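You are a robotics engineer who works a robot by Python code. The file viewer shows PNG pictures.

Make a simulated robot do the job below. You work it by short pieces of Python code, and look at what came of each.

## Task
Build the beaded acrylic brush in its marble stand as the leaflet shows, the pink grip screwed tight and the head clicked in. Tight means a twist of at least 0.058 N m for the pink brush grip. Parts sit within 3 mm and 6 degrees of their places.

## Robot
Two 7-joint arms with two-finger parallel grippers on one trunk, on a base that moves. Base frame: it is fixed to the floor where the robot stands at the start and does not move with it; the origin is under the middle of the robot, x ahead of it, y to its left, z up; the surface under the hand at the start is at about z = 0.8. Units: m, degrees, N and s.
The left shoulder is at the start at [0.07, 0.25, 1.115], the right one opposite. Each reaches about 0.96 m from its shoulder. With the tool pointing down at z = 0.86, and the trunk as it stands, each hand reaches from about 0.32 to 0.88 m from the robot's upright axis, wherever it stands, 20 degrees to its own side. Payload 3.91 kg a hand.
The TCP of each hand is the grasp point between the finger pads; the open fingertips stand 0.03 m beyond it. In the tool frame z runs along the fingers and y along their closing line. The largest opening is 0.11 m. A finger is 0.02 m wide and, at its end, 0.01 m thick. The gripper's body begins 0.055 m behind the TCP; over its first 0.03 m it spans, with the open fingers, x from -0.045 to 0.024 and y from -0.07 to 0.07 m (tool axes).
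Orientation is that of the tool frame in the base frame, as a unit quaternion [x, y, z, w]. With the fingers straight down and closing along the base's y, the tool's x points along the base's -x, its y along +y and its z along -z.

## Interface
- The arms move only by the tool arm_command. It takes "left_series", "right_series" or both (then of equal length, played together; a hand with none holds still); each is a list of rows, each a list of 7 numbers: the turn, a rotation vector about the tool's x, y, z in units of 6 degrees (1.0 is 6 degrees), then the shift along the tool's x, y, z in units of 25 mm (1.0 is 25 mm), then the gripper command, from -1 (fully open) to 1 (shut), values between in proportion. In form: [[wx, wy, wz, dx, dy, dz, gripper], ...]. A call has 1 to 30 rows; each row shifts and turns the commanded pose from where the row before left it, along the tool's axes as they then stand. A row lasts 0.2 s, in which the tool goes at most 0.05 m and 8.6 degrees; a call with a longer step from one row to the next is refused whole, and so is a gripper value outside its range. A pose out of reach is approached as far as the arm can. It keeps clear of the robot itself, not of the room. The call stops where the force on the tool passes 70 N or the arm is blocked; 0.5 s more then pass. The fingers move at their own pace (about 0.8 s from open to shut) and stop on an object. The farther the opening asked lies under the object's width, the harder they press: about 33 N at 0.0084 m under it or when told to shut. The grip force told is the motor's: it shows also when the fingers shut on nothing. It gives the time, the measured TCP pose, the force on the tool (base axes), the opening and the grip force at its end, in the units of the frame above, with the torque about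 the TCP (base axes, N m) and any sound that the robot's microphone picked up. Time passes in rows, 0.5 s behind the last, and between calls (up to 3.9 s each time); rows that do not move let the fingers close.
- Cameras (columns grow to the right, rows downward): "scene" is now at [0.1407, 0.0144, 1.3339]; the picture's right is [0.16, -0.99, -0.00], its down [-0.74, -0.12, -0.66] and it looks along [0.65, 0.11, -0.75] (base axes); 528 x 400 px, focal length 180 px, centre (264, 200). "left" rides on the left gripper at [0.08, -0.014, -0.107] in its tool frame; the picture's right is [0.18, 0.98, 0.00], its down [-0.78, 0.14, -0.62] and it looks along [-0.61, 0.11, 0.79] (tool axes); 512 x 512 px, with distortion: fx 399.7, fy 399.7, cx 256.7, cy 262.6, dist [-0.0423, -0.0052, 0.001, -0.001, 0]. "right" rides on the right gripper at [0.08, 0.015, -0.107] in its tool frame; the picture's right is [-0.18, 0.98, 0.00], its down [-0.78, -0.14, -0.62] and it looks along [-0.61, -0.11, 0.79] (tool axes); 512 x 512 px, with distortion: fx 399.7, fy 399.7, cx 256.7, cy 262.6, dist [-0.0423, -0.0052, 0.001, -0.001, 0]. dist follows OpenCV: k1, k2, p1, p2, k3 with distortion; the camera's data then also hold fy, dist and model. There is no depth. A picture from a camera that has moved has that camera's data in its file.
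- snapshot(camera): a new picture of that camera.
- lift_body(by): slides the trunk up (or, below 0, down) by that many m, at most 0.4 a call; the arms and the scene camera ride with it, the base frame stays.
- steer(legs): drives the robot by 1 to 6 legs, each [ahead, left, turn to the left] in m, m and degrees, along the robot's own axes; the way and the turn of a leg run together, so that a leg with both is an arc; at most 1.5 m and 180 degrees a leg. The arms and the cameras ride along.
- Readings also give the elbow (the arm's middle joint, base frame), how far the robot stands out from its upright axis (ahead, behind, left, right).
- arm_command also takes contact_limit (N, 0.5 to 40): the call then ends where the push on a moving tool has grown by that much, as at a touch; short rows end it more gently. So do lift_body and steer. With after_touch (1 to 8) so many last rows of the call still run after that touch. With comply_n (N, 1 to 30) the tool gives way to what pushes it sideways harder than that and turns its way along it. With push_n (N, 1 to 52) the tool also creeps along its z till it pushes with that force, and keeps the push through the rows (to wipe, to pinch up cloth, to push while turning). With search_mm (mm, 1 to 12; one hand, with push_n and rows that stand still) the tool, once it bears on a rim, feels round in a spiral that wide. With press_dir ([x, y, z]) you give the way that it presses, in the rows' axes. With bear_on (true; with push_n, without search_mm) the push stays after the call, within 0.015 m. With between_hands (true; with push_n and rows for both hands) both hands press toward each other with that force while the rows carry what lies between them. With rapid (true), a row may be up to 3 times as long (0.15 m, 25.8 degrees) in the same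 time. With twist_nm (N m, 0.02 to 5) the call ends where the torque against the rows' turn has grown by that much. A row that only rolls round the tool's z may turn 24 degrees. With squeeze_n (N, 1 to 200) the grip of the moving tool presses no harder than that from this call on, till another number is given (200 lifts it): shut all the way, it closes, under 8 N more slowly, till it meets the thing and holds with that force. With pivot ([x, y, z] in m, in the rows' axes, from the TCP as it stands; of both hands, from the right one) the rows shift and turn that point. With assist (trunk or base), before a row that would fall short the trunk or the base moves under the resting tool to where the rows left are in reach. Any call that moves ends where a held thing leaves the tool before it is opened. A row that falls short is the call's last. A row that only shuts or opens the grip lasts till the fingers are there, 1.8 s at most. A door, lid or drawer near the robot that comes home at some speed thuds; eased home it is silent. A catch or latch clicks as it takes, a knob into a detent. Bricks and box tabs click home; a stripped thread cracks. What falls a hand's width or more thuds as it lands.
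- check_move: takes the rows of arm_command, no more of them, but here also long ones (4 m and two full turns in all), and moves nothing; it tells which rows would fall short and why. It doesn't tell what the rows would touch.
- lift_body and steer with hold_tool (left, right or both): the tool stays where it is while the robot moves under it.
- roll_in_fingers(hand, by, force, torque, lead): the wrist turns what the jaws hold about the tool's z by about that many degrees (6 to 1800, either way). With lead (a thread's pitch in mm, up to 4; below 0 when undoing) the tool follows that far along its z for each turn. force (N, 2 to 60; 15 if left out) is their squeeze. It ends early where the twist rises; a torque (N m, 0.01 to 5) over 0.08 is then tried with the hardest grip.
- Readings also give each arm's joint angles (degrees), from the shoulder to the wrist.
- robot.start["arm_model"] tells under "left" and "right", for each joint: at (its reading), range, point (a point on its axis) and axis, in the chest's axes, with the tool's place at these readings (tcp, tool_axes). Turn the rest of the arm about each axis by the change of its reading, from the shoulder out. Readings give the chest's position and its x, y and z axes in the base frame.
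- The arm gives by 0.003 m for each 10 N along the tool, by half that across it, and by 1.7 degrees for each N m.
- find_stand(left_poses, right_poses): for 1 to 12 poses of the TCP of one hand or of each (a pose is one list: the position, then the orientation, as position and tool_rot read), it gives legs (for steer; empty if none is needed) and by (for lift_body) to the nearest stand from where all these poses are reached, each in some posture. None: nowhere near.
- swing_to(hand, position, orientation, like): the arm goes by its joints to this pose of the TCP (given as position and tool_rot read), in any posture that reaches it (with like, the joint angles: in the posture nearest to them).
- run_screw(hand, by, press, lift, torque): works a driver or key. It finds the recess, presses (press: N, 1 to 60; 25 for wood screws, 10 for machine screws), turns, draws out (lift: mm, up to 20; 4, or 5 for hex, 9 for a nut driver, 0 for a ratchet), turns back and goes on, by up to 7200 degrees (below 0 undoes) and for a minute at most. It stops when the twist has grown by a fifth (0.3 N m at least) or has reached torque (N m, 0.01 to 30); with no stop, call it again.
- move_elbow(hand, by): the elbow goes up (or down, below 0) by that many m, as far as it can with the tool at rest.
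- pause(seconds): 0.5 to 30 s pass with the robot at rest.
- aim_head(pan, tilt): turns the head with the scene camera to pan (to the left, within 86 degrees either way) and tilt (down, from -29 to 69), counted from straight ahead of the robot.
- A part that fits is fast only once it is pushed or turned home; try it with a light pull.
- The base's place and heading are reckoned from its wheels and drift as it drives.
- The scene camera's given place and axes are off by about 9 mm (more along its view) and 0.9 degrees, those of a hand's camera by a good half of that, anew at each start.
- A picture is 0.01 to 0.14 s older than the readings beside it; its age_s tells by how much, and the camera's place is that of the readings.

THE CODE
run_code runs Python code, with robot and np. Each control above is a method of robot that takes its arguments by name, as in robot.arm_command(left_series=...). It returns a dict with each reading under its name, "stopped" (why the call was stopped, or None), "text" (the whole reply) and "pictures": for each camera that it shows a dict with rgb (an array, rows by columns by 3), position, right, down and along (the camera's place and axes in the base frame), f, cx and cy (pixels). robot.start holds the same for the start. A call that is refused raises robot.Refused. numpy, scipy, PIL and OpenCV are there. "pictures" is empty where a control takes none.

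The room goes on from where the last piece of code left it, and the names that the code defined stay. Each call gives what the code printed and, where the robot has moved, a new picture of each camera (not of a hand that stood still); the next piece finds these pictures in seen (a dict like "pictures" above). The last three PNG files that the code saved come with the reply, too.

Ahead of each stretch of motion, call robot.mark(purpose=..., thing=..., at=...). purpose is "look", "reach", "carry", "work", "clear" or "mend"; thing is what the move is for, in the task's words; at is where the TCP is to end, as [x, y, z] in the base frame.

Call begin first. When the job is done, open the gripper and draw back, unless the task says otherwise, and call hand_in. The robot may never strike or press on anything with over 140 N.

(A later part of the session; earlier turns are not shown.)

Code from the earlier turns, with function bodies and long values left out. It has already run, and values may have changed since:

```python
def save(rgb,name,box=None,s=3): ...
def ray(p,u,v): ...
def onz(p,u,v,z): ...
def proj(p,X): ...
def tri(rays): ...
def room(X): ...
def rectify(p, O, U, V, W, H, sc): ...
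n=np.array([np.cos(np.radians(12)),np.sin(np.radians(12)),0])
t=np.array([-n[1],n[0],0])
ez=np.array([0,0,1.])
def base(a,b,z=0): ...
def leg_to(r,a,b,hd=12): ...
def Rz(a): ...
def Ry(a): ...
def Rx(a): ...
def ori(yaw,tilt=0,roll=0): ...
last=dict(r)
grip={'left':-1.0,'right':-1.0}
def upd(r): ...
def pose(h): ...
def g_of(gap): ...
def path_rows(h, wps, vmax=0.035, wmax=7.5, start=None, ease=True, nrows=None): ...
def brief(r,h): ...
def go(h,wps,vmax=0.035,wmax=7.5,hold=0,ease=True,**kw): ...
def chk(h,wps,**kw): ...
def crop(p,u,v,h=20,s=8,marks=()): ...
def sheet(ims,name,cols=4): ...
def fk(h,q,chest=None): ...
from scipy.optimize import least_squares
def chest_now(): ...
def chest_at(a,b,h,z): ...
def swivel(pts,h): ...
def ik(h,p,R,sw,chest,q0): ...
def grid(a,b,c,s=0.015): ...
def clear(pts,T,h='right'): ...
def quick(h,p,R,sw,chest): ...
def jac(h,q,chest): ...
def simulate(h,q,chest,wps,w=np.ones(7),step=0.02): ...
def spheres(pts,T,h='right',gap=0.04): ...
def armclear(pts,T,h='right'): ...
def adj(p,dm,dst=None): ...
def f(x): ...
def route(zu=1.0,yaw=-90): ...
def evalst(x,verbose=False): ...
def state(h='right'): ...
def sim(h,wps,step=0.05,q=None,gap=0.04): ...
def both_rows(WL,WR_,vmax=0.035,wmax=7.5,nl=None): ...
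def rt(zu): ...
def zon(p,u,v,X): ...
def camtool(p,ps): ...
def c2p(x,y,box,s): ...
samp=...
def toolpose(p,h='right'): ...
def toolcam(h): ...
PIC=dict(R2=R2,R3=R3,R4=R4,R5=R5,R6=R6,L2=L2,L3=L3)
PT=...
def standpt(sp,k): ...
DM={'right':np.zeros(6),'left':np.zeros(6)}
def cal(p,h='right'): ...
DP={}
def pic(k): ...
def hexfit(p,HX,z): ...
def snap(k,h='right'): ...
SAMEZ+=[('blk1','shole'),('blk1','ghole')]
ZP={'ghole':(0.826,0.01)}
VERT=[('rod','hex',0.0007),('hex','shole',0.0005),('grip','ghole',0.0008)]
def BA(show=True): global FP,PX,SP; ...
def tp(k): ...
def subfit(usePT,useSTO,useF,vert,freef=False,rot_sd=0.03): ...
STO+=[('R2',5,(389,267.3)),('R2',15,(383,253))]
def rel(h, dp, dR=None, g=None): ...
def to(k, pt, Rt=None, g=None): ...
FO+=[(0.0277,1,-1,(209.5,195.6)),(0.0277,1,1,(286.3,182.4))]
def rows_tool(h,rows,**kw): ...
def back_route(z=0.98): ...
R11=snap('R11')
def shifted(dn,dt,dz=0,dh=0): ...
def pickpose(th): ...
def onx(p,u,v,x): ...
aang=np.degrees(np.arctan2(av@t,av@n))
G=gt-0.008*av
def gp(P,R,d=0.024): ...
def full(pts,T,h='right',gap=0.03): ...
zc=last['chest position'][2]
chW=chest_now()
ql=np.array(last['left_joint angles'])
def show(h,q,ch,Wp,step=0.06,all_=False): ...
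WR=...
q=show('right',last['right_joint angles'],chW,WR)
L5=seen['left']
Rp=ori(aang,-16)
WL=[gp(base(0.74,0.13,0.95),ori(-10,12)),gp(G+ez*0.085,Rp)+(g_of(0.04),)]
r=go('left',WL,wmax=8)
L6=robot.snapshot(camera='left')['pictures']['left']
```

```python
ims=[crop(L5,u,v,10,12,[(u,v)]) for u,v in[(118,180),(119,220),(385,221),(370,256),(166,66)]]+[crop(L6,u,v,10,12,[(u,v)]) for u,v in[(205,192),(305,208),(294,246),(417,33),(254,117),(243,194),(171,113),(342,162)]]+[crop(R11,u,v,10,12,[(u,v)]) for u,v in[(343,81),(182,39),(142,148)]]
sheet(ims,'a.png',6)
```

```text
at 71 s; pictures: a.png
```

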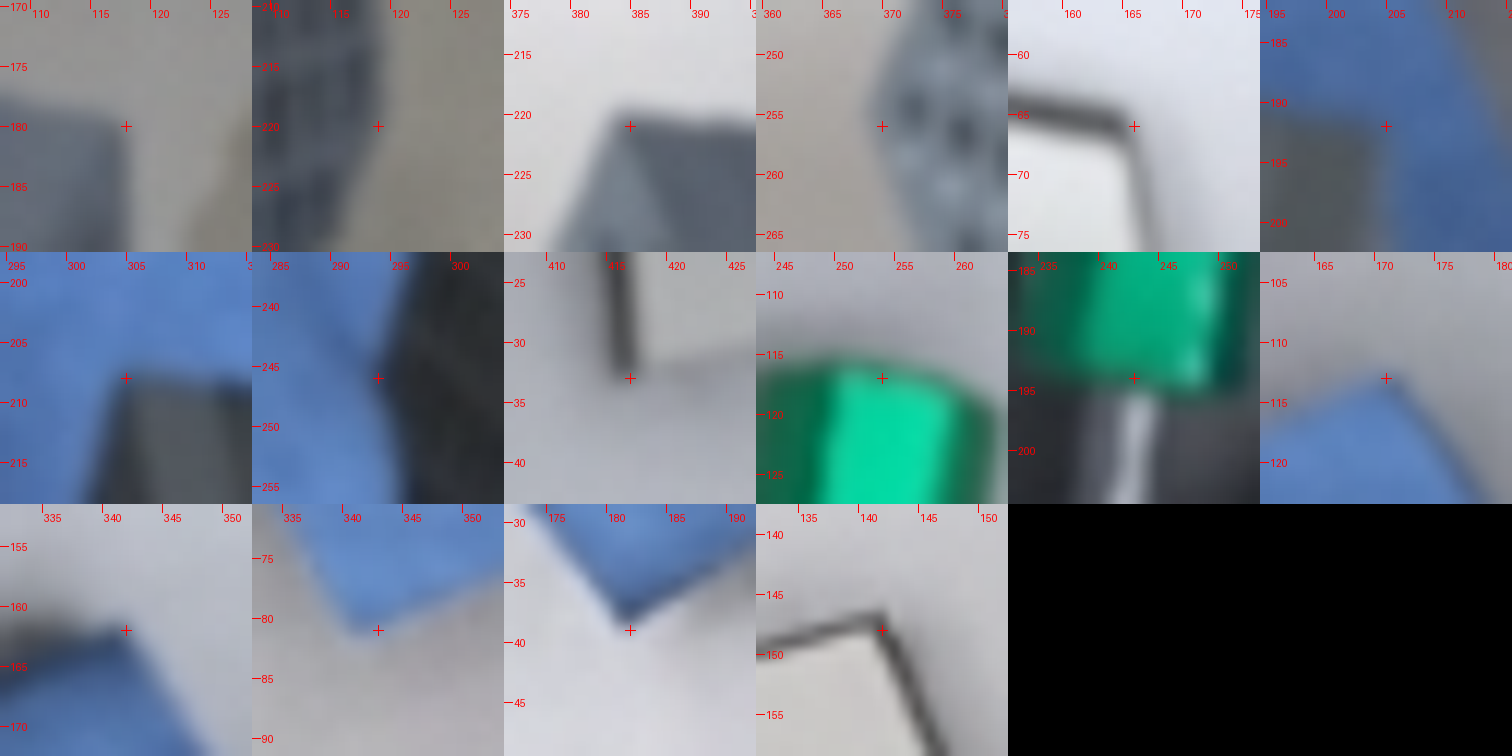

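```python
PIC.update(L5=L5,L6=L6);GRP={'L5':1,'L6':1}
for k in('R9','R10'): PIC.pop(k,None)
FOL=[(0.1101,1,-1,(118.3,179.3)),(0.1101,-1,-1,(119.5,220)),(0.1101,1,1,(383.7,219.4)),(0.1101,-1,1,(368.7,255)),(0.0399,1,-1,(204.5,191.8)),(0.0399,1,1,(304.3,207.2)),(0.0399,-1,1,(293.5,245.5))]
PT['baseback'].update(L5=(165,67.3),L6=(417.5,32.8),R11=(141.5,148),L4=(222.8,144.8))
PT['cl1']=dict(L6=(171.3,112.3),R11=(341.3,81.8));PT['cl2']=dict(L6=(342,161.7),R11=(181.8,39.2))
# stem: middle of the top face's end edges, and axis ends
PT['sb']=dict(L6=(254.3,116),R11=(267.7,81.5));PT['st']=dict(L6=(243.5,194.2),R11=(279.7,5))
PT['sba']=dict(L6=(253,118),R11=(268,78.5),L4=(278.3,170.2));PT['sta']=dict(L6=(242.8,193.5),R11=(279.3,1.5),L4=(307.5,177.5))
STO+=[('L4',2,(268.3,37.8)),('L4',3,(195.3,48.7)),('L4',4,(198.5,86)),('L4',5,(252.5,108.8)),('L4',0,(311,105.3)),('L4',1,(329.7,72.6))]
GO={0:np.zeros(3)};LEN=[('sb','st',0.0468,0.0005)]
def BA(verbose=True,showpts=None):
    global SP,FP,PX
    from scipy.sparse import lil_matrix
    names=list(PT);ks=list(PIC);ng=max(list(GRP.values())+[0])
    X0=np.array([PX[nm] if nm in PX else (tri([ray(cal(PIC[k],'right' if k[0]=='R' else 'left'),*uv) for k,uv in PT[nm].items()])[0] if len(PT[nm])>1 else onz(PIC[list(PT[nm])[0]],*list(PT[nm].values())[0],ZP[nm][0])) for nm in names])
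    lab=[];nk=len(ks);og=21+6*nk;o=og+3*ng;I=names.index
    def f(x):
        dm={'R':x[:6],'L':x[6:12]};sp=x[12:18];fp=x[18:21];dp=x[21:og].reshape(-1,6);go_=x[og:o].reshape(-1,3);X=x[o:].reshape(-1,3)
        A={k:adj(PIC[k],dm[k[0]]+dp[i],go_[GRP[k]-1] if k in GRP else None) for i,k in enumerate(ks)};tc=adj(toolcam('right'),dm['R']);tl=adj(toolcam('left'),dm['L'])
        out=[x[:3]/0.0035,x[3:6]/0.006,x[6:9]/0.0035,x[9:12]/0.006,(fp-[0.001,0.01,0.03])/[0.001,0.0007,0.0005],(dp/[.0006,.0006,.0006,.002,.002,.002]).ravel(),(go_/[.01,.01,.015]).ravel()];lab.clear()
        for k,i,uv in STO: out.append((proj(A[k],standpt(sp,i))[0]-uv)/0.5);lab.append((k,i))
        for cam_,F_ in((tc,FO),(tl,FOL)):
            for g,sx,sy,uv in F_: out.append((proj(cam_,np.array([sx*fp[1],sy*(g/2+fp[0]),fp[2]]))[0]-uv)/0.6);lab.append(('F',g,sx,sy))
        for i,nm in enumerate(names):
            for k,uv in PT[nm].items(): out.append((proj(A[k],X[i])[0]-uv)/0.5);lab.append((nm,k))
        out.append([(X[I(a),2]-X[I(b),2])/0.0003 for a,b in SAMEZ]+[(X[I(a),2]-z)/sd for a,(z,sd) in ZP.items()]+[(sp[2]-sp[5]+0.005-X[I('c1'),2])/0.003]+[(np.linalg.norm(X[I(a)]-X[I(b)])-l)/sd for a,b,l,sd in LEN])
        for a,b,sd in VERT: out.append((X[I(a),:2]-X[I(b),:2])/sd)
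        return np.concatenate(out)
    s=least_squares(f,np.r_[DM['right'],DM['left'],SP,FP,np.concatenate([DP.get(k,np.zeros(6)) for k in ks]),np.array([GO.get(i+1,np.zeros(3)) for i in range(ng)]).ravel(),X0.ravel()],x_scale='jac',max_nfev=6)
    DM['right']=s.x[:6];DM['left']=s.x[6:12];SP=s.x[12:18];FP=s.x[18:21];PX=dict(zip(names,s.x[o:].reshape(-1,3)))
    DP.update(zip(ks,s.x[21:og].reshape(-1,6)))
    for i in range(ng): GO[i+1]=s.x[og+3*i:og+3*i+3]
    sd=np.sqrt(np.diag(np.linalg.inv(s.jac.T@s.jac)))
    print('cost',round(2*s.cost),'dof',len(s.fun)-len(s.x),'offsets',GO)
    for i,h in((0,'right'),(6,'left')): print(h,np.round(s.x[i:i+3]*1000,1),np.round(np.degrees(s.x[i+3:i+6]),2),'sd',np.round(sd[i:i+3]*1000,1),np.round(np.degrees(sd[i+3:i+6]),2))
    print('stand',room(SP[:3]),SP[3:],'sd',sd[12:15]*1000,'finger',FP)
    res=s.fun[15+6*nk+3*ng:][:2*len(lab)].reshape(-1,2)*0.5;print('rms',np.sqrt((res**2).mean()),[(l,np.round(e,1)) for l,e in zip(lab,res) if np.abs(e).max()>0.9])
    for i,nm in enumerate(names):
        if showpts is None or nm in showpts: print(nm,room(PX[nm]),np.round(sd[o+3*i:o+3+3*i]*1000,1))
def pic(k): return adj(PIC[k],DM['right' if k[0]=='R' else 'left']+DP.get(k,0),GO.get(GRP.get(k,0)))
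BA(showpts=['baseback','cl1','cl2','sb','st','sba','sta'])
print(room(tp('L6')[0]),room(toolpose(L6,'left')[0]))
```

```text
cost 117 dof 163 offsets {0: array([0., 0., 0.]), 1: array([ 0.0013, -0.0016,  0.0051])}
right [ 2.2 -0.5  3.1] [ 0.06 -0.1  -0.13] sd [0.4 0.5 0.6] [0.14 0.12 0.09]
left [  2.7  -1.5 -12.6] [ 0.03 -0.33  0.34] sd [0.4 0.5 0.6] [0.13 0.12 0.09]
stand [0.4749 0.1591 0.831 ] [ 0.0495 21.3287  0.0314] sd [0.5063 0.4054 0.5354] finger [0.0008 0.0097 0.0301]
rms 0.3139478632724735 [(('L2', 4), array([-0.6,  1.3])), (('L2', 0), array([ 0.3, -0.9])), (('L3', 'h'), array([-0.2,  1. ])), (('shole', 'R5'), array([-0.3, -1.3]))]
baseback [ 0.6551 -0.016   0.7998] [0.6 0.7 0.8]
cl1 [ 0.8045 -0.0024  0.8026] [0.8 0.8 2.4]
cl2 [0.7103 0.0467 0.8073] [0.7 0.7 1.9]
sb [0.757  0.0096 0.8057] [0.7 0.7 1.6]
st [0.7732 0.0516 0.8165] [0.7 0.7 1.9]
sba [0.7578 0.0107 0.8029] [0.7 0.7 1.3]
sta [0.7736 0.0526 0.8101] [0.7 0.7 1.2]
[0.7728 0.055  0.9179] [0.7716 0.0532 0.918 ]
at 71 s; pictures: none, as the robot has not moved
```

```python
av=PX['sta']-PX['sba'];av/=np.linalg.norm(av);aang=np.degrees(np.arctan2(av@t,av@n));beta=np.degrees(np.arcsin(av[2]));print(aang,beta)
G=PX['sta']-0.012*av+ez*0.0008;Rp=ori(aang,-16)
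pg=gp(G,Rp)[0]
w=to('L6',pg,Rp)
robot.mark(purpose="mend",thing="fallen green stem",at=list(pg))
r=go('left',[(w[0]+ez*0.02-0.004*av,w[1],g_of(0.019))],vmax=0.025)
L7=snap('L7','left');GRP['L7']=1
print(room(toolpose(L7,'left')[0]))
crop(L7,250,190,90,6,[tuple(proj(pic('L7'),PX[k])[0]) for k in('sb','st','cl1','cl2')]).save('a.png')
```

```text
69.335032434409 9.056234330911316
left stopped: None | room [0.7706 0.0399 0.8517] | zaxis [-0.0982 -0.2587 -0.961 ] yaxis [-0.9345  0.3558 -0.0003] | F [0.7, 0.1, 1.3] M [0.02, 0.01, 0.02] gap 0.0193 gf 0.1 
  joints [60.4, 8.0, -67.8, 53.1, 71.6, -79.9, 108.0] elbow [0.4957 0.3171 1.08  ]
   left joints allow a turn about the tool's z of [280.0, -70.0]
[0.7693 0.0407 0.8516]
at 72 s; pictures: scene, left, a.png
```

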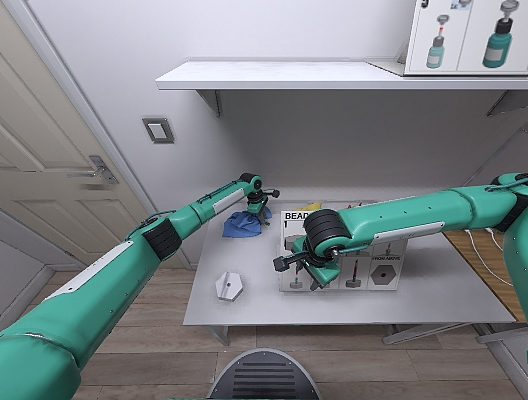

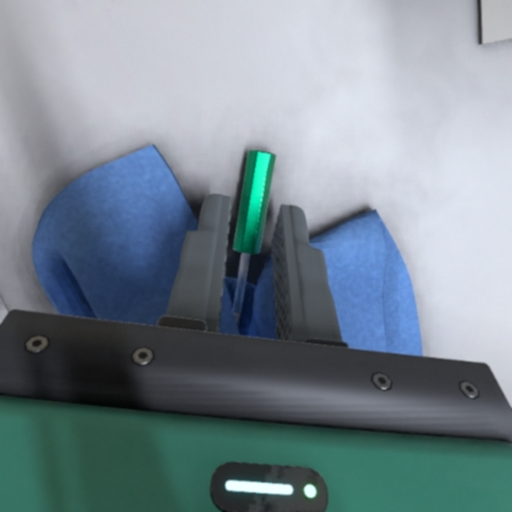

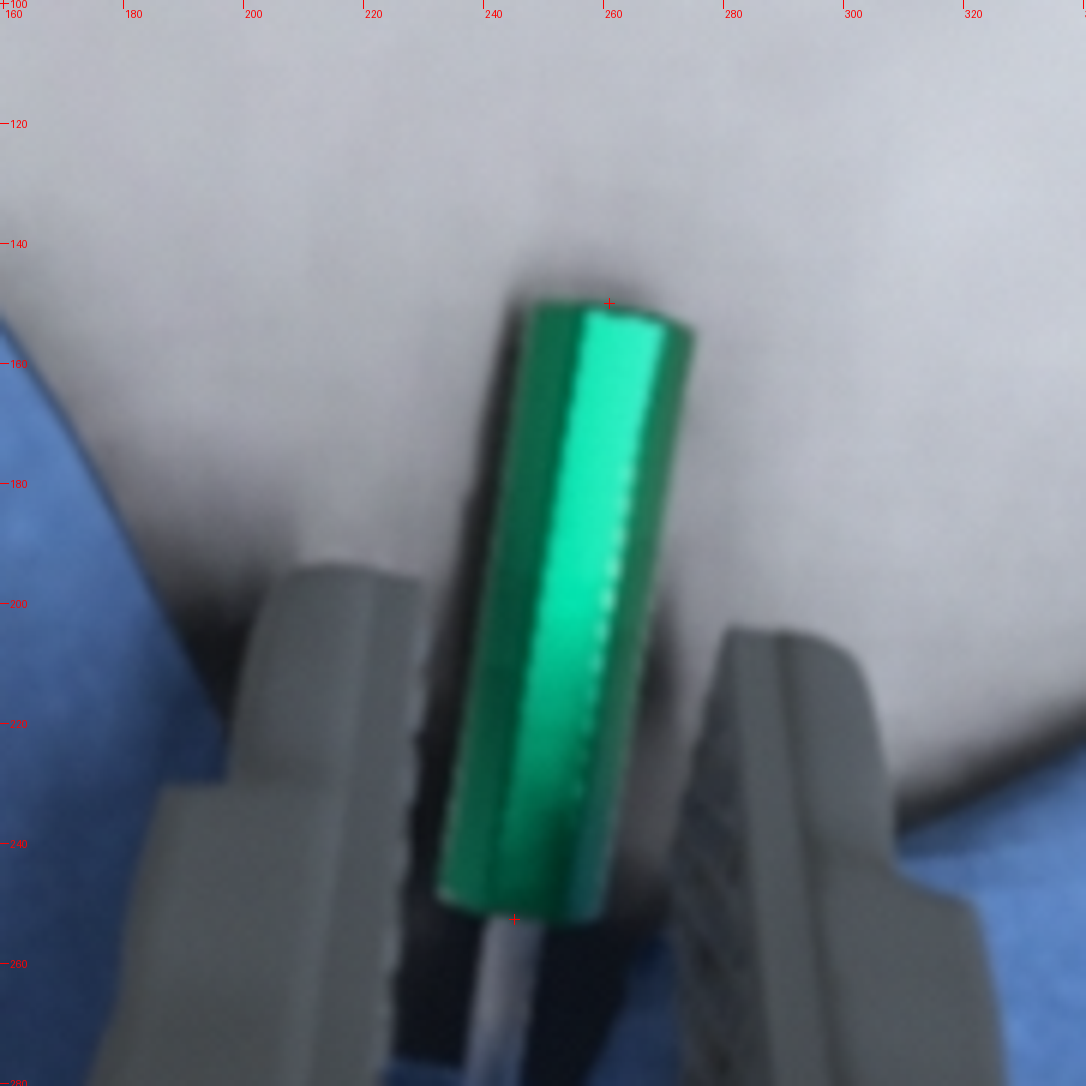

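```python
PT['sb']['L7']=(263.5,150.7);PT['st']['L7']=(248,252.8);PT['sba']['L7']=(261.5,152.5);PT['sta']['L7']=(246,250.7);PT['baseback']['L7']=(481.7,44);PT['cl1']['L7']=(153.3,144);PT['cl2']['L7']=(375.5,208.5)
FOL+=[(0.0193,1,-1,(229.5,196)),(0.0193,1,1,(280.6,204))]
BA(showpts=['baseback','cl1','cl2','sb','st','sba','sta'])
av=PX['sta']-PX['sba'];av/=np.linalg.norm(av);aang=np.degrees(np.arctan2(av@t,av@n));beta=np.degrees(np.arcsin(av[2]));print(aang,beta)
G=PX['sta']-0.012*av+ez*0.0005;Rp=ori(aang,-16);pg=gp(G,Rp)[0];print(room(pg),room(tp('L7')[0]))
r=go('left',[to('L7',pg,Rp)],vmax=0.005,contact_limit=4,hold=2)
L8=snap('L8','left');GRP['L8']=1
print(room(toolpose(L8,'left')[0]))
crop(L8,250,230,100,5,[tuple(proj(pic('L8'),PX[k])[0]) for k in('sb','st','cl1','cl2')]).save('a.png')
```

```text
cost 129 dof 181 offsets {0: array([0., 0., 0.]), 1: array([ 0.0015, -0.001 ,  0.0042])}
right [ 2.3 -0.6  2.8] [ 0.04 -0.12 -0.13] sd [0.4 0.5 0.6] [0.14 0.12 0.08]
left [  2.8  -1.7 -12.8] [-0.02 -0.36  0.32] sd [0.4 0.5 0.6] [0.13 0.12 0.09]
stand [0.475  0.1591 0.8311] [ 0.0495 21.3201  0.0314] sd [0.4922 0.399  0.5207] finger [0.0008 0.0097 0.0301]
rms 0.31822403036182245 [(('L2', 4), array([-0.6,  1.3])), (('L2', 0), array([ 0.3, -0.9])), (('L3', 'h'), array([-0.2,  1. ])), (('shole', 'R5'), array([-0.3, -1.3]))]
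baseback [ 0.655  -0.016   0.8002] [0.6 0.6 0.8]
cl1 [ 0.8044 -0.0025  0.8022] [0.8 0.8 1.8]
cl2 [0.7098 0.0467 0.8055] [0.7 0.6 1.3]
sb [0.757  0.0097 0.8062] [0.7 0.7 1.4]
st [0.7731 0.0517 0.8164] [0.7 0.7 1.3]
sba [0.7578 0.0107 0.8032] [0.7 0.7 1.1]
sta [0.7737 0.0526 0.8105] [0.7 0.7 1.1]
69.23604643600653 9.158895059087772
[0.7719 0.0477 0.8321] [0.7709 0.0427 0.8513]
left stopped: None | room [0.7715 0.0442 0.8337] | zaxis [-0.0955 -0.2595 -0.961 ] yaxis [-0.9347  0.3555 -0.0031] | F [-1.0, 0.2, 0.5] M [-0.02, 0.02, -0.03] gap 0.0193 gf 0.1 
  joints [59.4, 7.5, -67.8, 50.7, 71.1, -78.3, 105.9] elbow [0.4923 0.3151 1.0724]
   left_mean force [-0.05, -0.28, 0.22]
   right_mean force [-0.15, -0.1, -0.21]
   left joints allow a turn about the tool's z of [270.0, -70.0]
[0.7716 0.0456 0.8321]
at 74 s; pictures: scene, left, a.png
```

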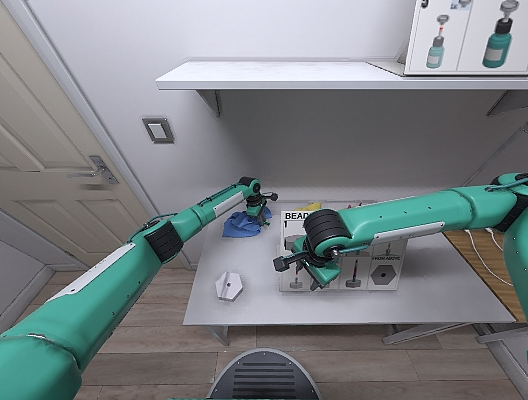

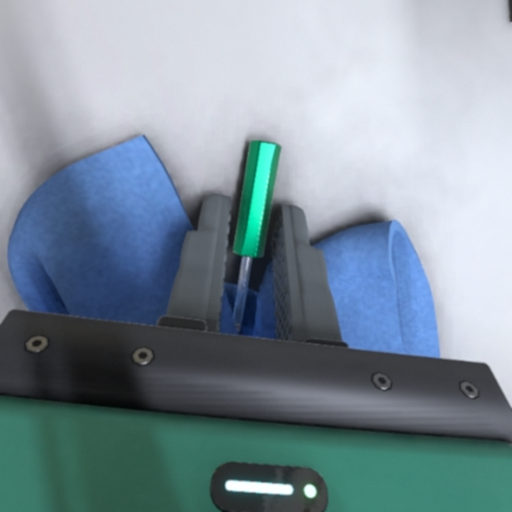

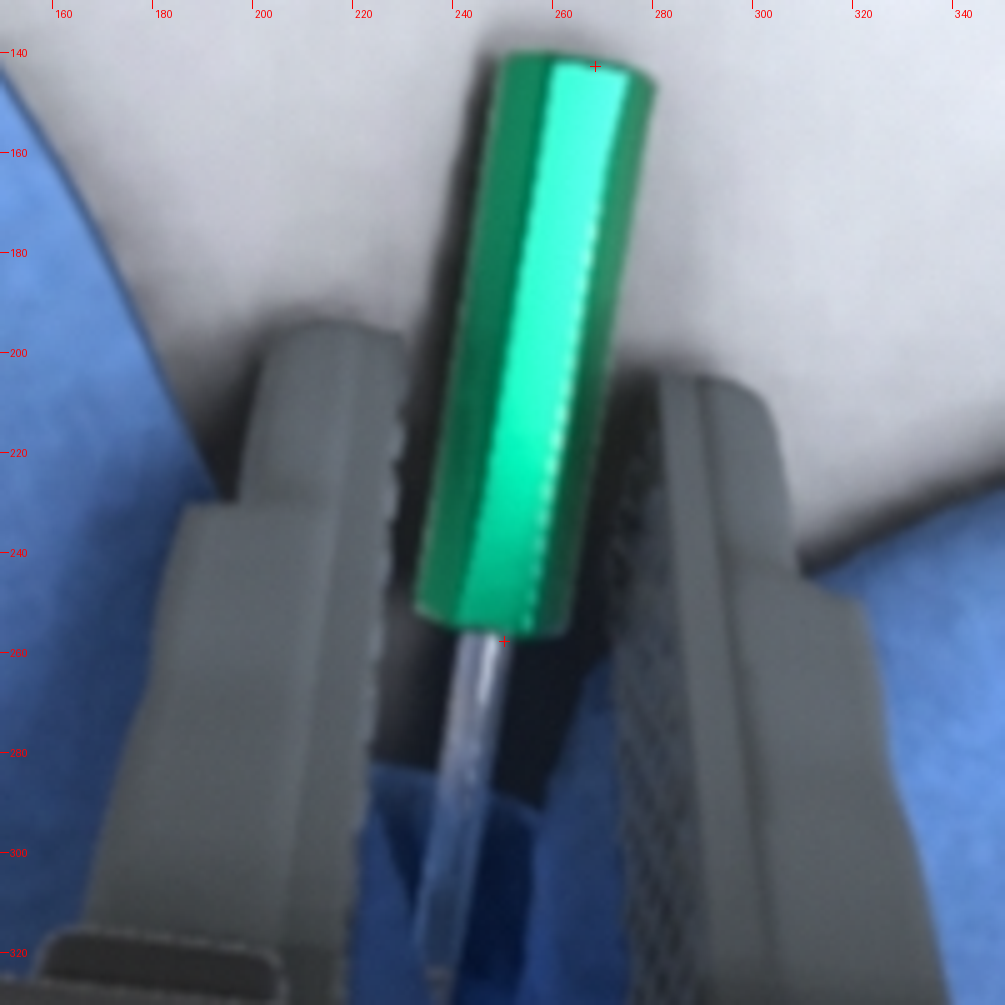

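```python
r=rows_tool('left',[[0,0,0,0,0,0,1]],squeeze_n=25)
L9=robot.snapshot(camera='left')['pictures']['left']
if 0.008<last['left_finger_gap']<0.014:
    ah=av*[1,1,0]
    r=go('left',[rel('left',-0.02*ah+ez*0.005),rel('left',-0.03*ah+ez*0.04),rel('left',-0.025*ah+ez*0.09)],vmax=0.015)
L10=robot.snapshot(camera='left')['pictures']['left'];samp['left'].append((L10,pose('left')))
sheet([crop(L9,250,230,100,4),crop(L10,250,230,100,4)],'a.png')
```

```text
left stopped: None | room [0.7703 0.0452 0.8321] | zaxis [-0.0989 -0.2569 -0.9614] yaxis [-0.935   0.3546  0.0014] | F [0.9, 0.2, 1.2] M [-0.02, -0.01, 0.0] gap 0.0112 gf 21.8 
  joints [59.4, 7.4, -67.8, 50.5, 71.1, -78.5, 106.0] elbow [0.493  0.3118 1.0734]
   left_mean force [-0.37, -0.18, 0.4]
   right_mean force [0.07, -0.25, -0.04]
   left joints allow a turn about the tool's z of [270.0, -70.0]
left stopped: None | room [0.7624 0.0221 0.922 ] | zaxis [-0.0989 -0.2569 -0.9614] yaxis [-0.935   0.3546  0.0014] | F [0.0, -0.5, -0.5] M [0.03, 0.0, -0.01] gap 0.0112 gf 22.0 
  joints [63.9, 8.9, -66.4, 60.5, 72.7, -85.9, 114.5] elbow [0.5036 0.3239 1.1025]
   left joints allow a turn about the tool's z of [280.0, -60.0]
at 77 s; pictures: scene, left, a.png
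```

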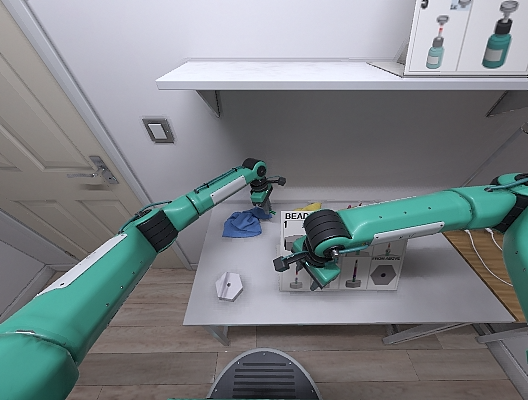

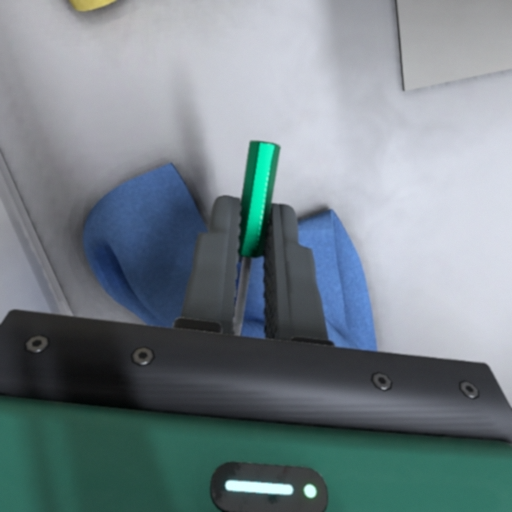

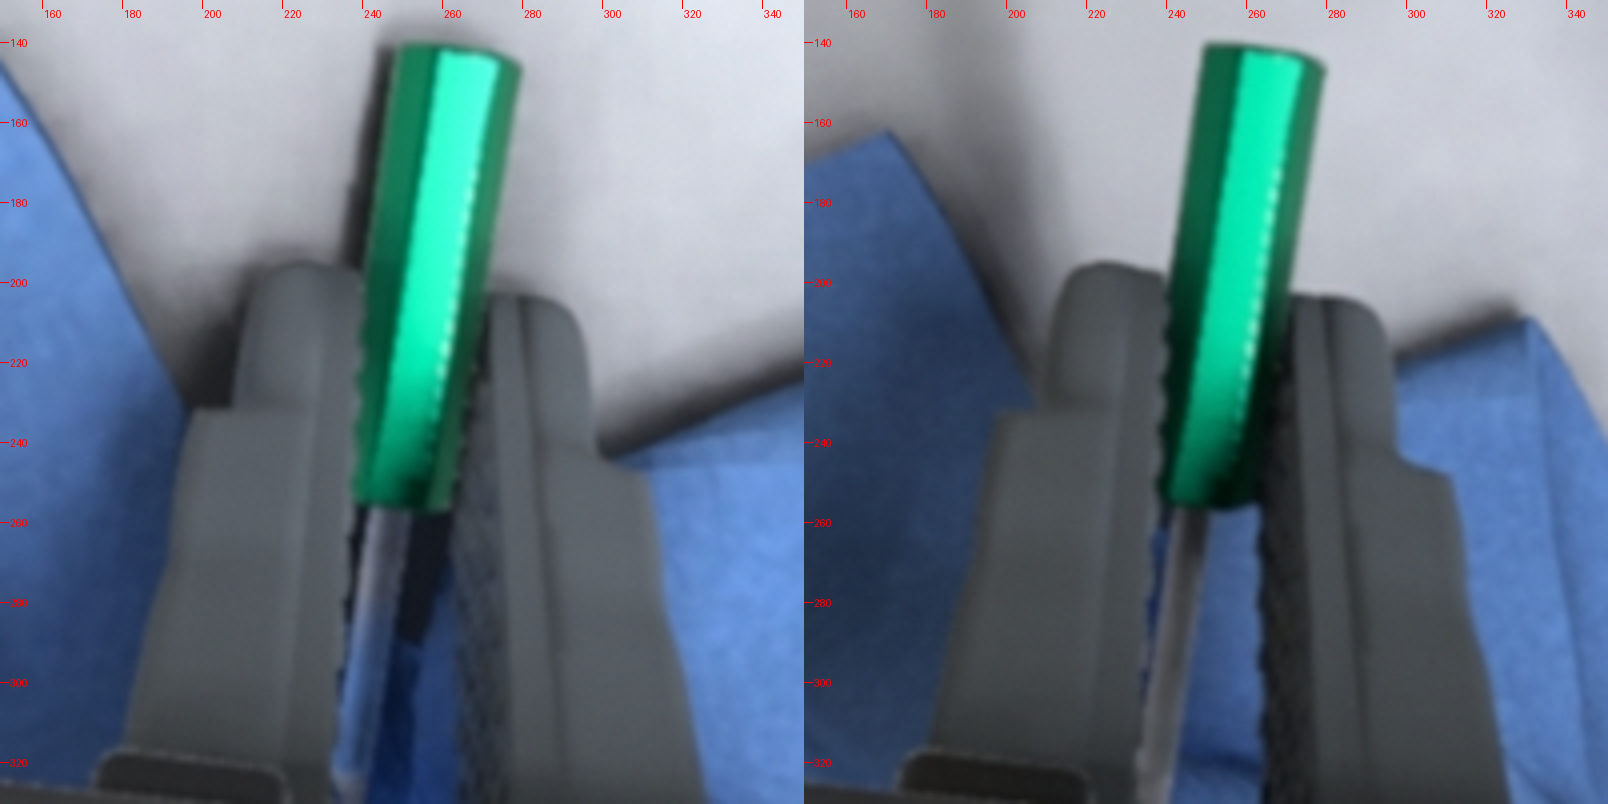

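```python
tl=adj(toolcam('left'),DM['left'])
p8,T8=tp('L8');aT=T8.T@av;print('axis in tool',aT,'bottom',T8.T@(PX['sba']-p8))
TILT=float(np.degrees(np.arctan2(-aT[0],-aT[2])));print(TILT)
WL=[gp(base(0.745,0.11,0.94),ori(20,0)),gp(base(0.735,0.115,0.945),ori(-57,TILT))]
q=show('left',last['left_joint angles'],chest_now(),WL);chk('left',WL)
qr=np.array(last['right_joint angles']);zc=last['chest position'][2]
for s_ in np.linspace(0,1,6):
    hh=48.6*s_;cc=np.array([0.056,-0.345])*s_+np.array([0.076,0.026])*(1-s_)+np.array([-0.04,0])*4*s_*(1-s_)
    ch=chest_at(cc[0],cc[1],hh,zc)
    print(round(s_,1),np.round(room(fk('right',qr,ch)[0][7]),2),full(*fk('right',qr,ch)),np.round(room(fk('left',q,ch)[0][7]),2),full(*fk('left',q,ch),'left'))
show('left',q,ch,[gp(SP[:3]+ez*0.06,ori(-8.7,TILT)),gp(SP[:3]+ez*0.016,ori(-8.7,TILT))])
```

```text
axis in tool [-0.9052 -0.0045 -0.425 ] bottom [0.0302 0.001  0.0387]
64.84983595720635
   [0.74 0.11 0.96] [ 67.  19. -70.  76.  66. -96.  72.] -23 [0.5  0.39 1.12] {'leaf': 65, 'shelf': 162, 'wall': 59, 'brk': 111, 'table': 167}
   [0.72 0.13 0.96] [ 58.  46. -81.  98.  83. -15. -19.] -6 [0.39 0.55 1.12] {'leaf': 76, 'shelf': 162, 'wall': 106, 'brk': 116, 'table': 97}
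every row is in reach
0.0 [ 0.44 -0.08  1.01] {'leaf': 83, 'shelf': 172, 'wall': 375, 'brk': 349, 'table': 251} [0.72 0.13 0.96] {'leaf': 163, 'shelf': 280, 'wall': 138, 'brk': 263, 'table': 100}
0.2 [ 0.42 -0.1   1.01] {'leaf': 99, 'shelf': 137, 'wall': 329, 'brk': 336, 'table': 251} [0.67 0.17 0.96] {'leaf': 173, 'shelf': 298, 'wall': 195, 'brk': 307, 'table': 100}
0.4 [ 0.41 -0.11  1.01] {'leaf': 114, 'shelf': 107, 'wall': 285, 'brk': 327, 'table': 251} [0.6  0.2  0.96] {'leaf': 180, 'shelf': 331, 'wall': 258, 'brk': 353, 'table': 100}
0.6 [ 0.4  -0.12  1.01] {'leaf': 118, 'shelf': 86, 'wall': 243, 'brk': 333, 'table': 251} [0.54 0.21 0.96] {'leaf': 192, 'shelf': 374, 'wall': 326, 'brk': 397, 'table': 100}
0.8 [ 0.39 -0.13  1.01] {'leaf': 116, 'shelf': 77, 'wall': 205, 'brk': 349, 'table': 251} [0.47 0.22 0.96] {'leaf': 208, 'shelf': 410, 'wall': 396, 'brk': 440, 'table': 104}
1.0 [ 0.38 -0.14  1.01] {'leaf': 113, 'shelf': 74, 'wall': 171, 'brk': 366, 'table': 251} [0.4  0.21 0.96] {'leaf': 223, 'shelf': 455, 'wall': 467, 'brk': 486, 'table': 136}
   [0.45 0.16 0.9 ] [ 54.  36. -82.  92.  61. -12.  -1.] -10 [-0.07  0.22  1.07] {'leaf': 149, 'shelf': 462, 'wall': 417, 'brk': 487, 'table': 61}
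   [0.45 0.16 0.86] [ 53.  34. -87.  87.  66.  -6.  -6.] -7 [-0.06  0.22  1.07] {'leaf': 145, 'shelf': 509, 'wall': 417, 'brk': 528, 'table': 32}
at 77 s; pictures: scene
```

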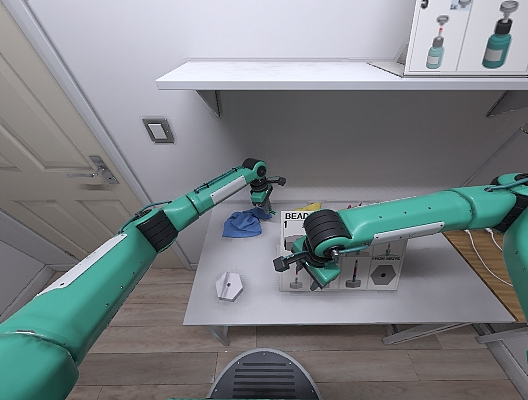

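```python
robot.mark(purpose="carry",thing="green stem",at=list(gp(SP[:3]+ez*0.016,ori(-8.7,TILT))[0]))
r=go('left',WL,wmax=7.5);state('left')
if not r['stopped'] and last['left_finger_gap']>0.008:
    lg=leg_to(last,0.058,-0.355,12+48.2);print(lg)
    r=upd(robot.steer(legs=[lg]));brief(r,'left');x,y,h=last['robot x, y, heading'];print(room(np.array([x,y,0])),h-12);state('right');state('left')
```

```text
left stopped: None | room [0.7244 0.1328 0.9562] | zaxis [ 0.4868 -0.7608 -0.4291] yaxis [ 0.8405  0.5418 -0.0071] | F [-0.3, 0.1, -0.3] M [0.03, 0.0, 0.02] gap 0.0112 gf 21.8 
  joints [68.4, 46.2, -95.5, 98.0, 83.1, -7.1, -12.0] elbow [0.4176 0.5549 1.1636]
   left joints allow a turn about the tool's z of [350.0, -200.0]
left swivel 3.7 elbow [0.4158 0.5535 1.1627] {'leaf': 0.16, 'shelf': 0.278, 'wall': 0.137, 'brk': 0.264, 'lamp': 0.94, 'table': 0.102}
[-0.177010636296566, -0.35127424757217124, 48.300000000000004]
left stopped: None | room [0.4025 0.2181 0.9558] | zaxis [ 0.8944 -0.1286 -0.4284] yaxis [ 0.1394  0.9902 -0.0061] | F [0.8, -0.6, -0.6] M [0.0, 0.0, 0.0] gap 0.0112 gf 21.9 
  joints [68.3, 46.2, -95.3, 98.1, 82.4, -7.2, -11.4] elbow [-0.12    0.263   1.1626]
[ 0.0538 -0.3358  0.    ] 49.1
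right swivel 2.9 elbow [ 0.6769 -0.3542  1.2447] {'leaf': 0.112, 'shelf': 0.075, 'wall': 0.171, 'brk': 0.374, 'lamp': 0.382, 'table': 0.176}
left swivel 3.5 elbow [-0.1175  0.2634  1.1621] {'leaf': 0.224, 'shelf': 0.455, 'wall': 0.468, 'brk': 0.487, 'lamp': 0.959, 'table': 0.138}
at 86 s; pictures: scene, right, left
```

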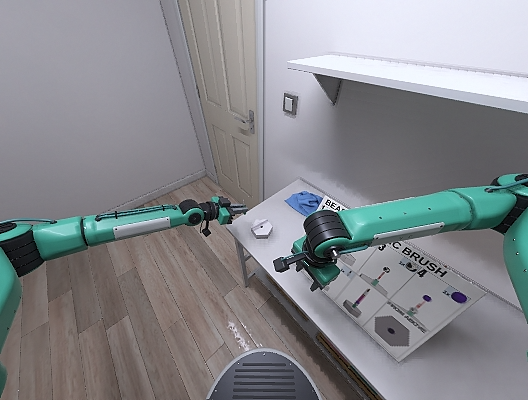

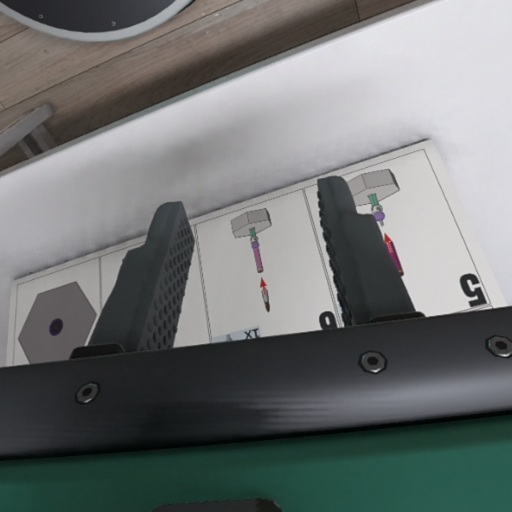

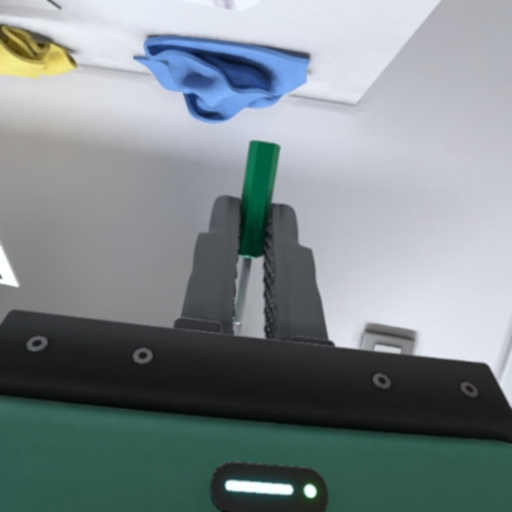

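```python
robot.mark(purpose="carry",thing="green stem",at=list(gp(SP[:3]+ez*0.016,ori(-8.7,TILT))[0]))
r=upd(robot.move_elbow(hand='left',by=-0.1));brief(r,'left')
bT=T8.T@(PX['sba']-p8)
Ri=ori(-8.7,TILT)
WL=[(SP[:3]+ez*0.035-Ri@bT-0.01*n,Ri),(SP[:3]+ez*0.02-Ri@bT,Ri)]
d36=Rz(12+36)@np.array([1.,0,0])
WR=[(base(0.42,-0.04,1.02),ori(-50)),(base(0.51,0.08,1.02),ori(-100)),(SP[:3]+0.055*d36+ez*0.15,ori(-140)),(SP[:3]+0.055*d36+ez*0.125,ori(-144),g_of(0.06))]
show('left',last['left_joint angles'],chest_now(),WL);show('right',last['right_joint angles'],chest_now(),WR)
a,b=both_rows(WL,WR,nl=9);print(len(a),robot.check_move(left_series=a,right_series=b)['text'])
```

```text
left stopped: None | room [0.4032 0.218  0.9555] | zaxis [ 0.8927 -0.1322 -0.4309] yaxis [ 0.1438  0.9896 -0.0056] | F [0.0, -0.1, 0.2] M [-0.02, 0.0, -0.02] gap 0.0112 gf 21.4 
  joints [44.9, 42.9, -62.6, 98.3, 77.9, -25.3, -21.8] elbow [-0.1412  0.2157  1.0589]
   [0.44 0.16 0.91] [ 43.  35. -67.  95.  64. -21. -12.] -23 [-0.1   0.2   1.03] {'leaf': 152, 'shelf': 461, 'wall': 427, 'brk': 487, 'table': 75}
   [0.45 0.16 0.89] [ 43.  33. -68.  92.  65. -20. -15.] -23 [-0.08  0.2   1.03] {'leaf': 148, 'shelf': 477, 'wall': 417, 'brk': 497, 'table': 57}
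   [ 0.42 -0.04  1.02] [ 86.  32. -96. 118. -96.  84.   5.] 2 [ 0.67 -0.32  1.25] {'leaf': 108, 'shelf': 73, 'wall': 172, 'brk': 330, 'table': 252}
   [0.51 0.08 1.02] [ 86.  24. -94.  89. -93.  85.  34.] 2 [ 0.64 -0.26  1.25] {'leaf': 71, 'shelf': 73, 'wall': 183, 'brk': 208, 'table': 262}
   [0.52 0.19 0.98] [ 83.   7. -94.  60. -93.  82.  62.] 2 [ 0.57 -0.17  1.22] {'leaf': 79, 'shelf': 79, 'wall': 210, 'brk': 203, 'table': 223}
   [0.52 0.19 0.96] [ 82.   7. -96.  58. -94.  80.  65.] 2 [ 0.57 -0.17  1.21] {'leaf': 81, 'shelf': 132, 'wall': 278, 'brk': 229, 'table': 198}
20 every row is in reach
at 87 s; pictures: scene
```

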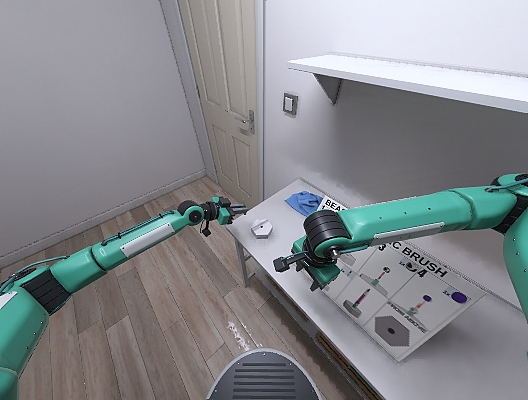

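```python
WR=[(base(0.42,-0.04,1.02),ori(-50)),(base(0.515,0.08,1.02),ori(-100)),(SP[:3]+0.06*d36+ez*0.17,ori(-140)),(SP[:3]+0.055*d36+ez*0.125,ori(-144),g_of(0.06))]
a,b=both_rows(WL,WR,nl=9)
r=upd(robot.arm_command(left_series=a,right_series=b));grip['right']=b[-1][6];brief(r,'left');brief(r,'right')
R12=snap('R12');L11=snap('L11','left');GRP['R12']=2;GRP['L11']=2
crop(R12,240,170,120,5).save('a.png');crop(L11,270,130,150,4).save('b.png')
```

```text
left stopped: None | room [0.4539 0.1627 0.895 ] | zaxis [ 0.8954 -0.1325 -0.4252] yaxis [0.1468 0.9892 0.0008] | F [0.3, -0.1, -0.6] M [-0.03, -0.03, -0.01] gap 0.0112 gf 21.4 
  joints [40.7, 32.9, -64.7, 92.3, 64.8, -21.9, -16.4] elbow [-0.0889  0.1884  1.0178]
   left joints allow a turn about the tool's z of [340.0, -230.0]
   right joints allow a turn about the tool's z of [110.0, -230.0]
right stopped: None | room [0.5204 0.1925 0.9564] | zaxis [-0.0008  0.0039 -1.    ] yaxis [ 0.5879 -0.8089 -0.0037] | F [-0.1, 0.4, 0.5] M [0.0, 0.0, -0.01] gap 0.0597 gf 0.1 
  joints [80.0, 7.6, -91.8, 59.4, -97.1, 81.8, 65.2] elbow [ 0.5733 -0.1772  1.2038]
   left joints allow a turn about the tool's z of [340.0, -230.0]
   right joints allow a turn about the tool's z of [110.0, -230.0]
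at 92 s; pictures: scene, right, left, a.png, b.png
```

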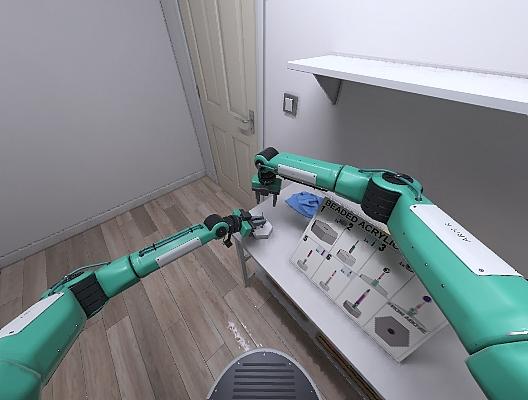

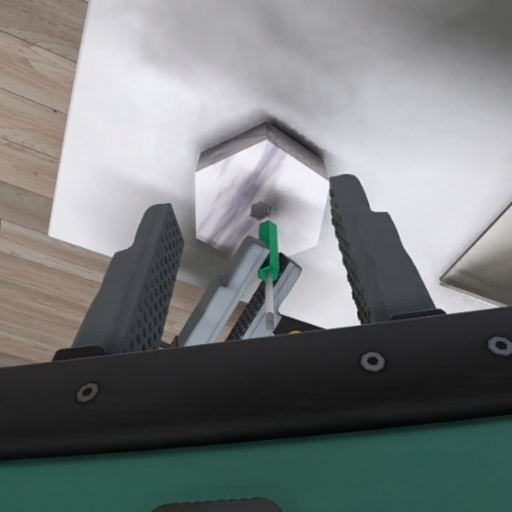

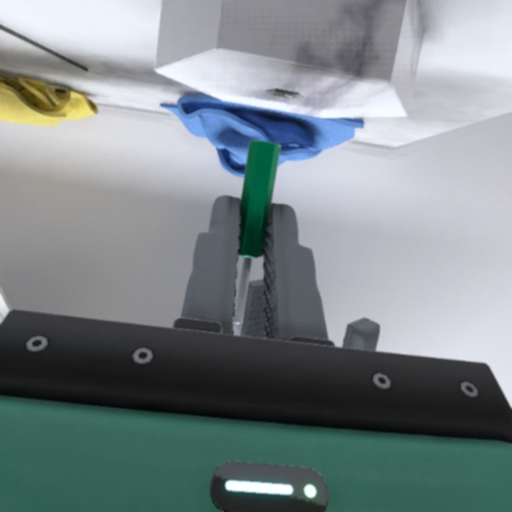

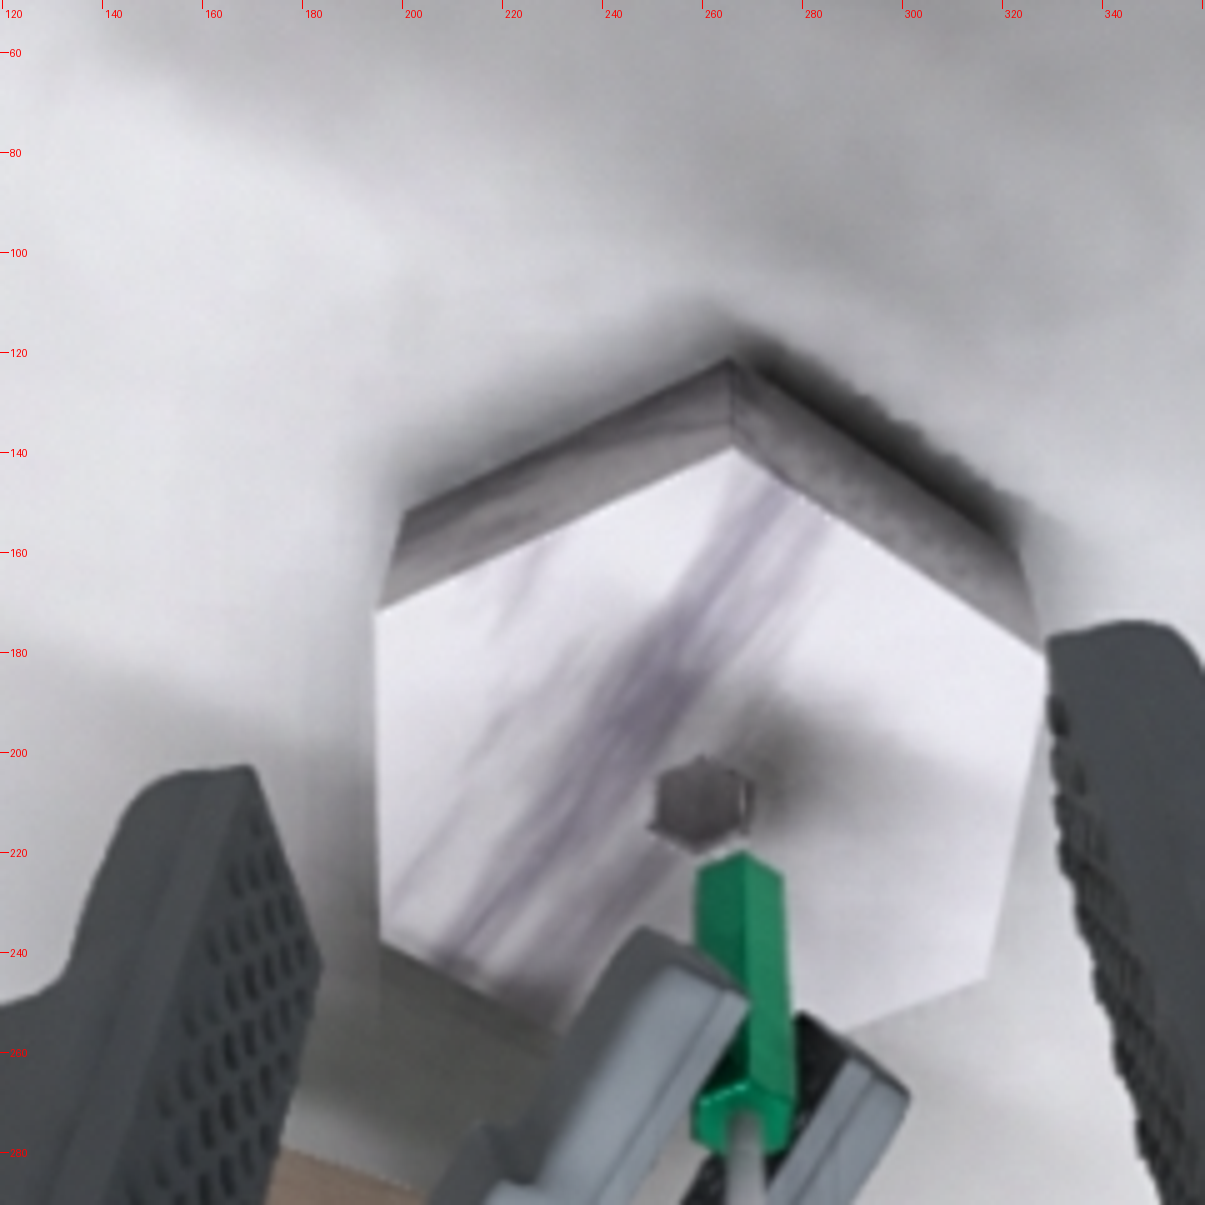

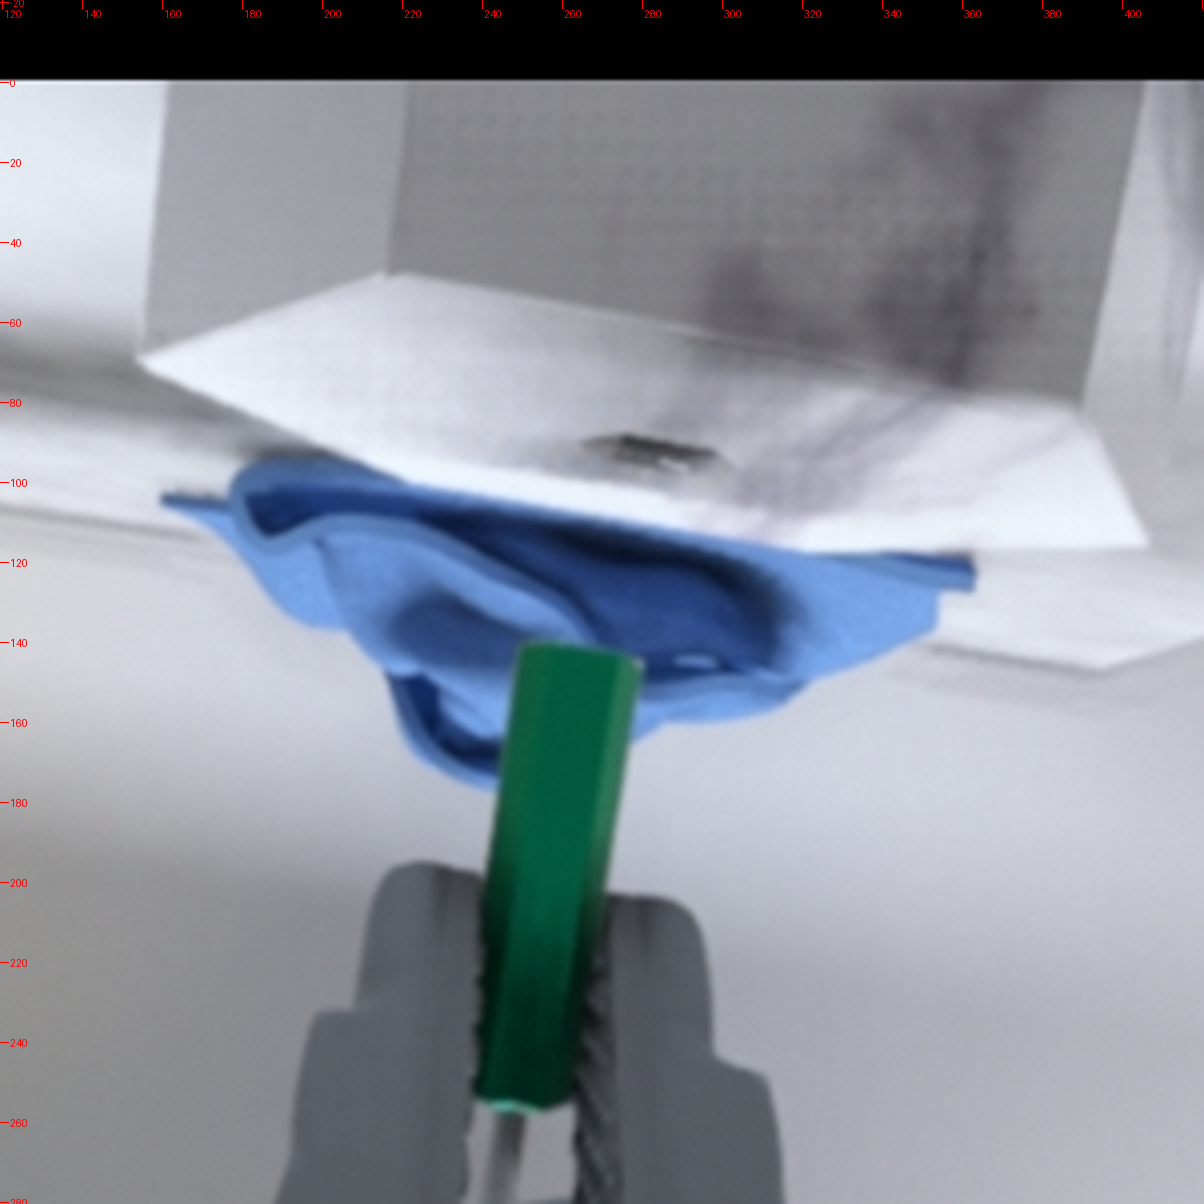

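```python
new=[('R12',0,(266.3,139)),('R12',1,(194.7,171.7)),('R12',2,(195.5,237.3)),('R12',4,(316.8,244.7)),('R12',5,(329,180.5)),('R12',10,(265.7,120.7)),('R12',11,(200.3,152)),('R12','h',(259.7,210.3)),
('L11',3,(216,47)),('L11',2,(390,82)),('L11',4,(153.3,69)),('L11',1,(406.7,116)),('L11',0,(321,117.3))]
STEM=[('R12',0,0,(268.3,219.6)),('R12',1,0,(258.7,223.8)),('R12',5,0,(276,225)),('R12',0,1,(268.5,266)),('R12',1,1,(258.5,270.5)),('R12',5,1,(278.3,270.8)),('R12',2,1,(258,277.5)),('R12',4,1,(276.8,279)),
('L11',4,0,(249.3,140.5)),('L11',1,0,(280,145.5)),('L11',3,0,(258.5,140.3)),('L11',2,0,(275,143.3)),('L11',3,1,(241.3,254.6)),('L11',2,1,(255.5,257.3))]
sheet([crop(PIC[k],*uv,8,12,[uv]) for k,i,uv in new]+[crop(L11,282,92,20,5,[(282,92)])],'a.png',7)
sheet([crop(R12,267,224,15,14,[s[3] for s in STEM if s[0]=='R12']),crop(R12,267,272,15,14,[s[3] for s in STEM if s[0]=='R12']),crop(R12,269,325,15,14),crop(L10,264,146,20,10,[s[3] for s in STEM if s[0]=='L11']),crop(L10,250,252,20,10,[s[3] for s in STEM if s[0]=='L11']),crop(L11,240,320,20,10)],'b.png',3)
```

```text
at 92 s; pictures: a.png, b.png
```

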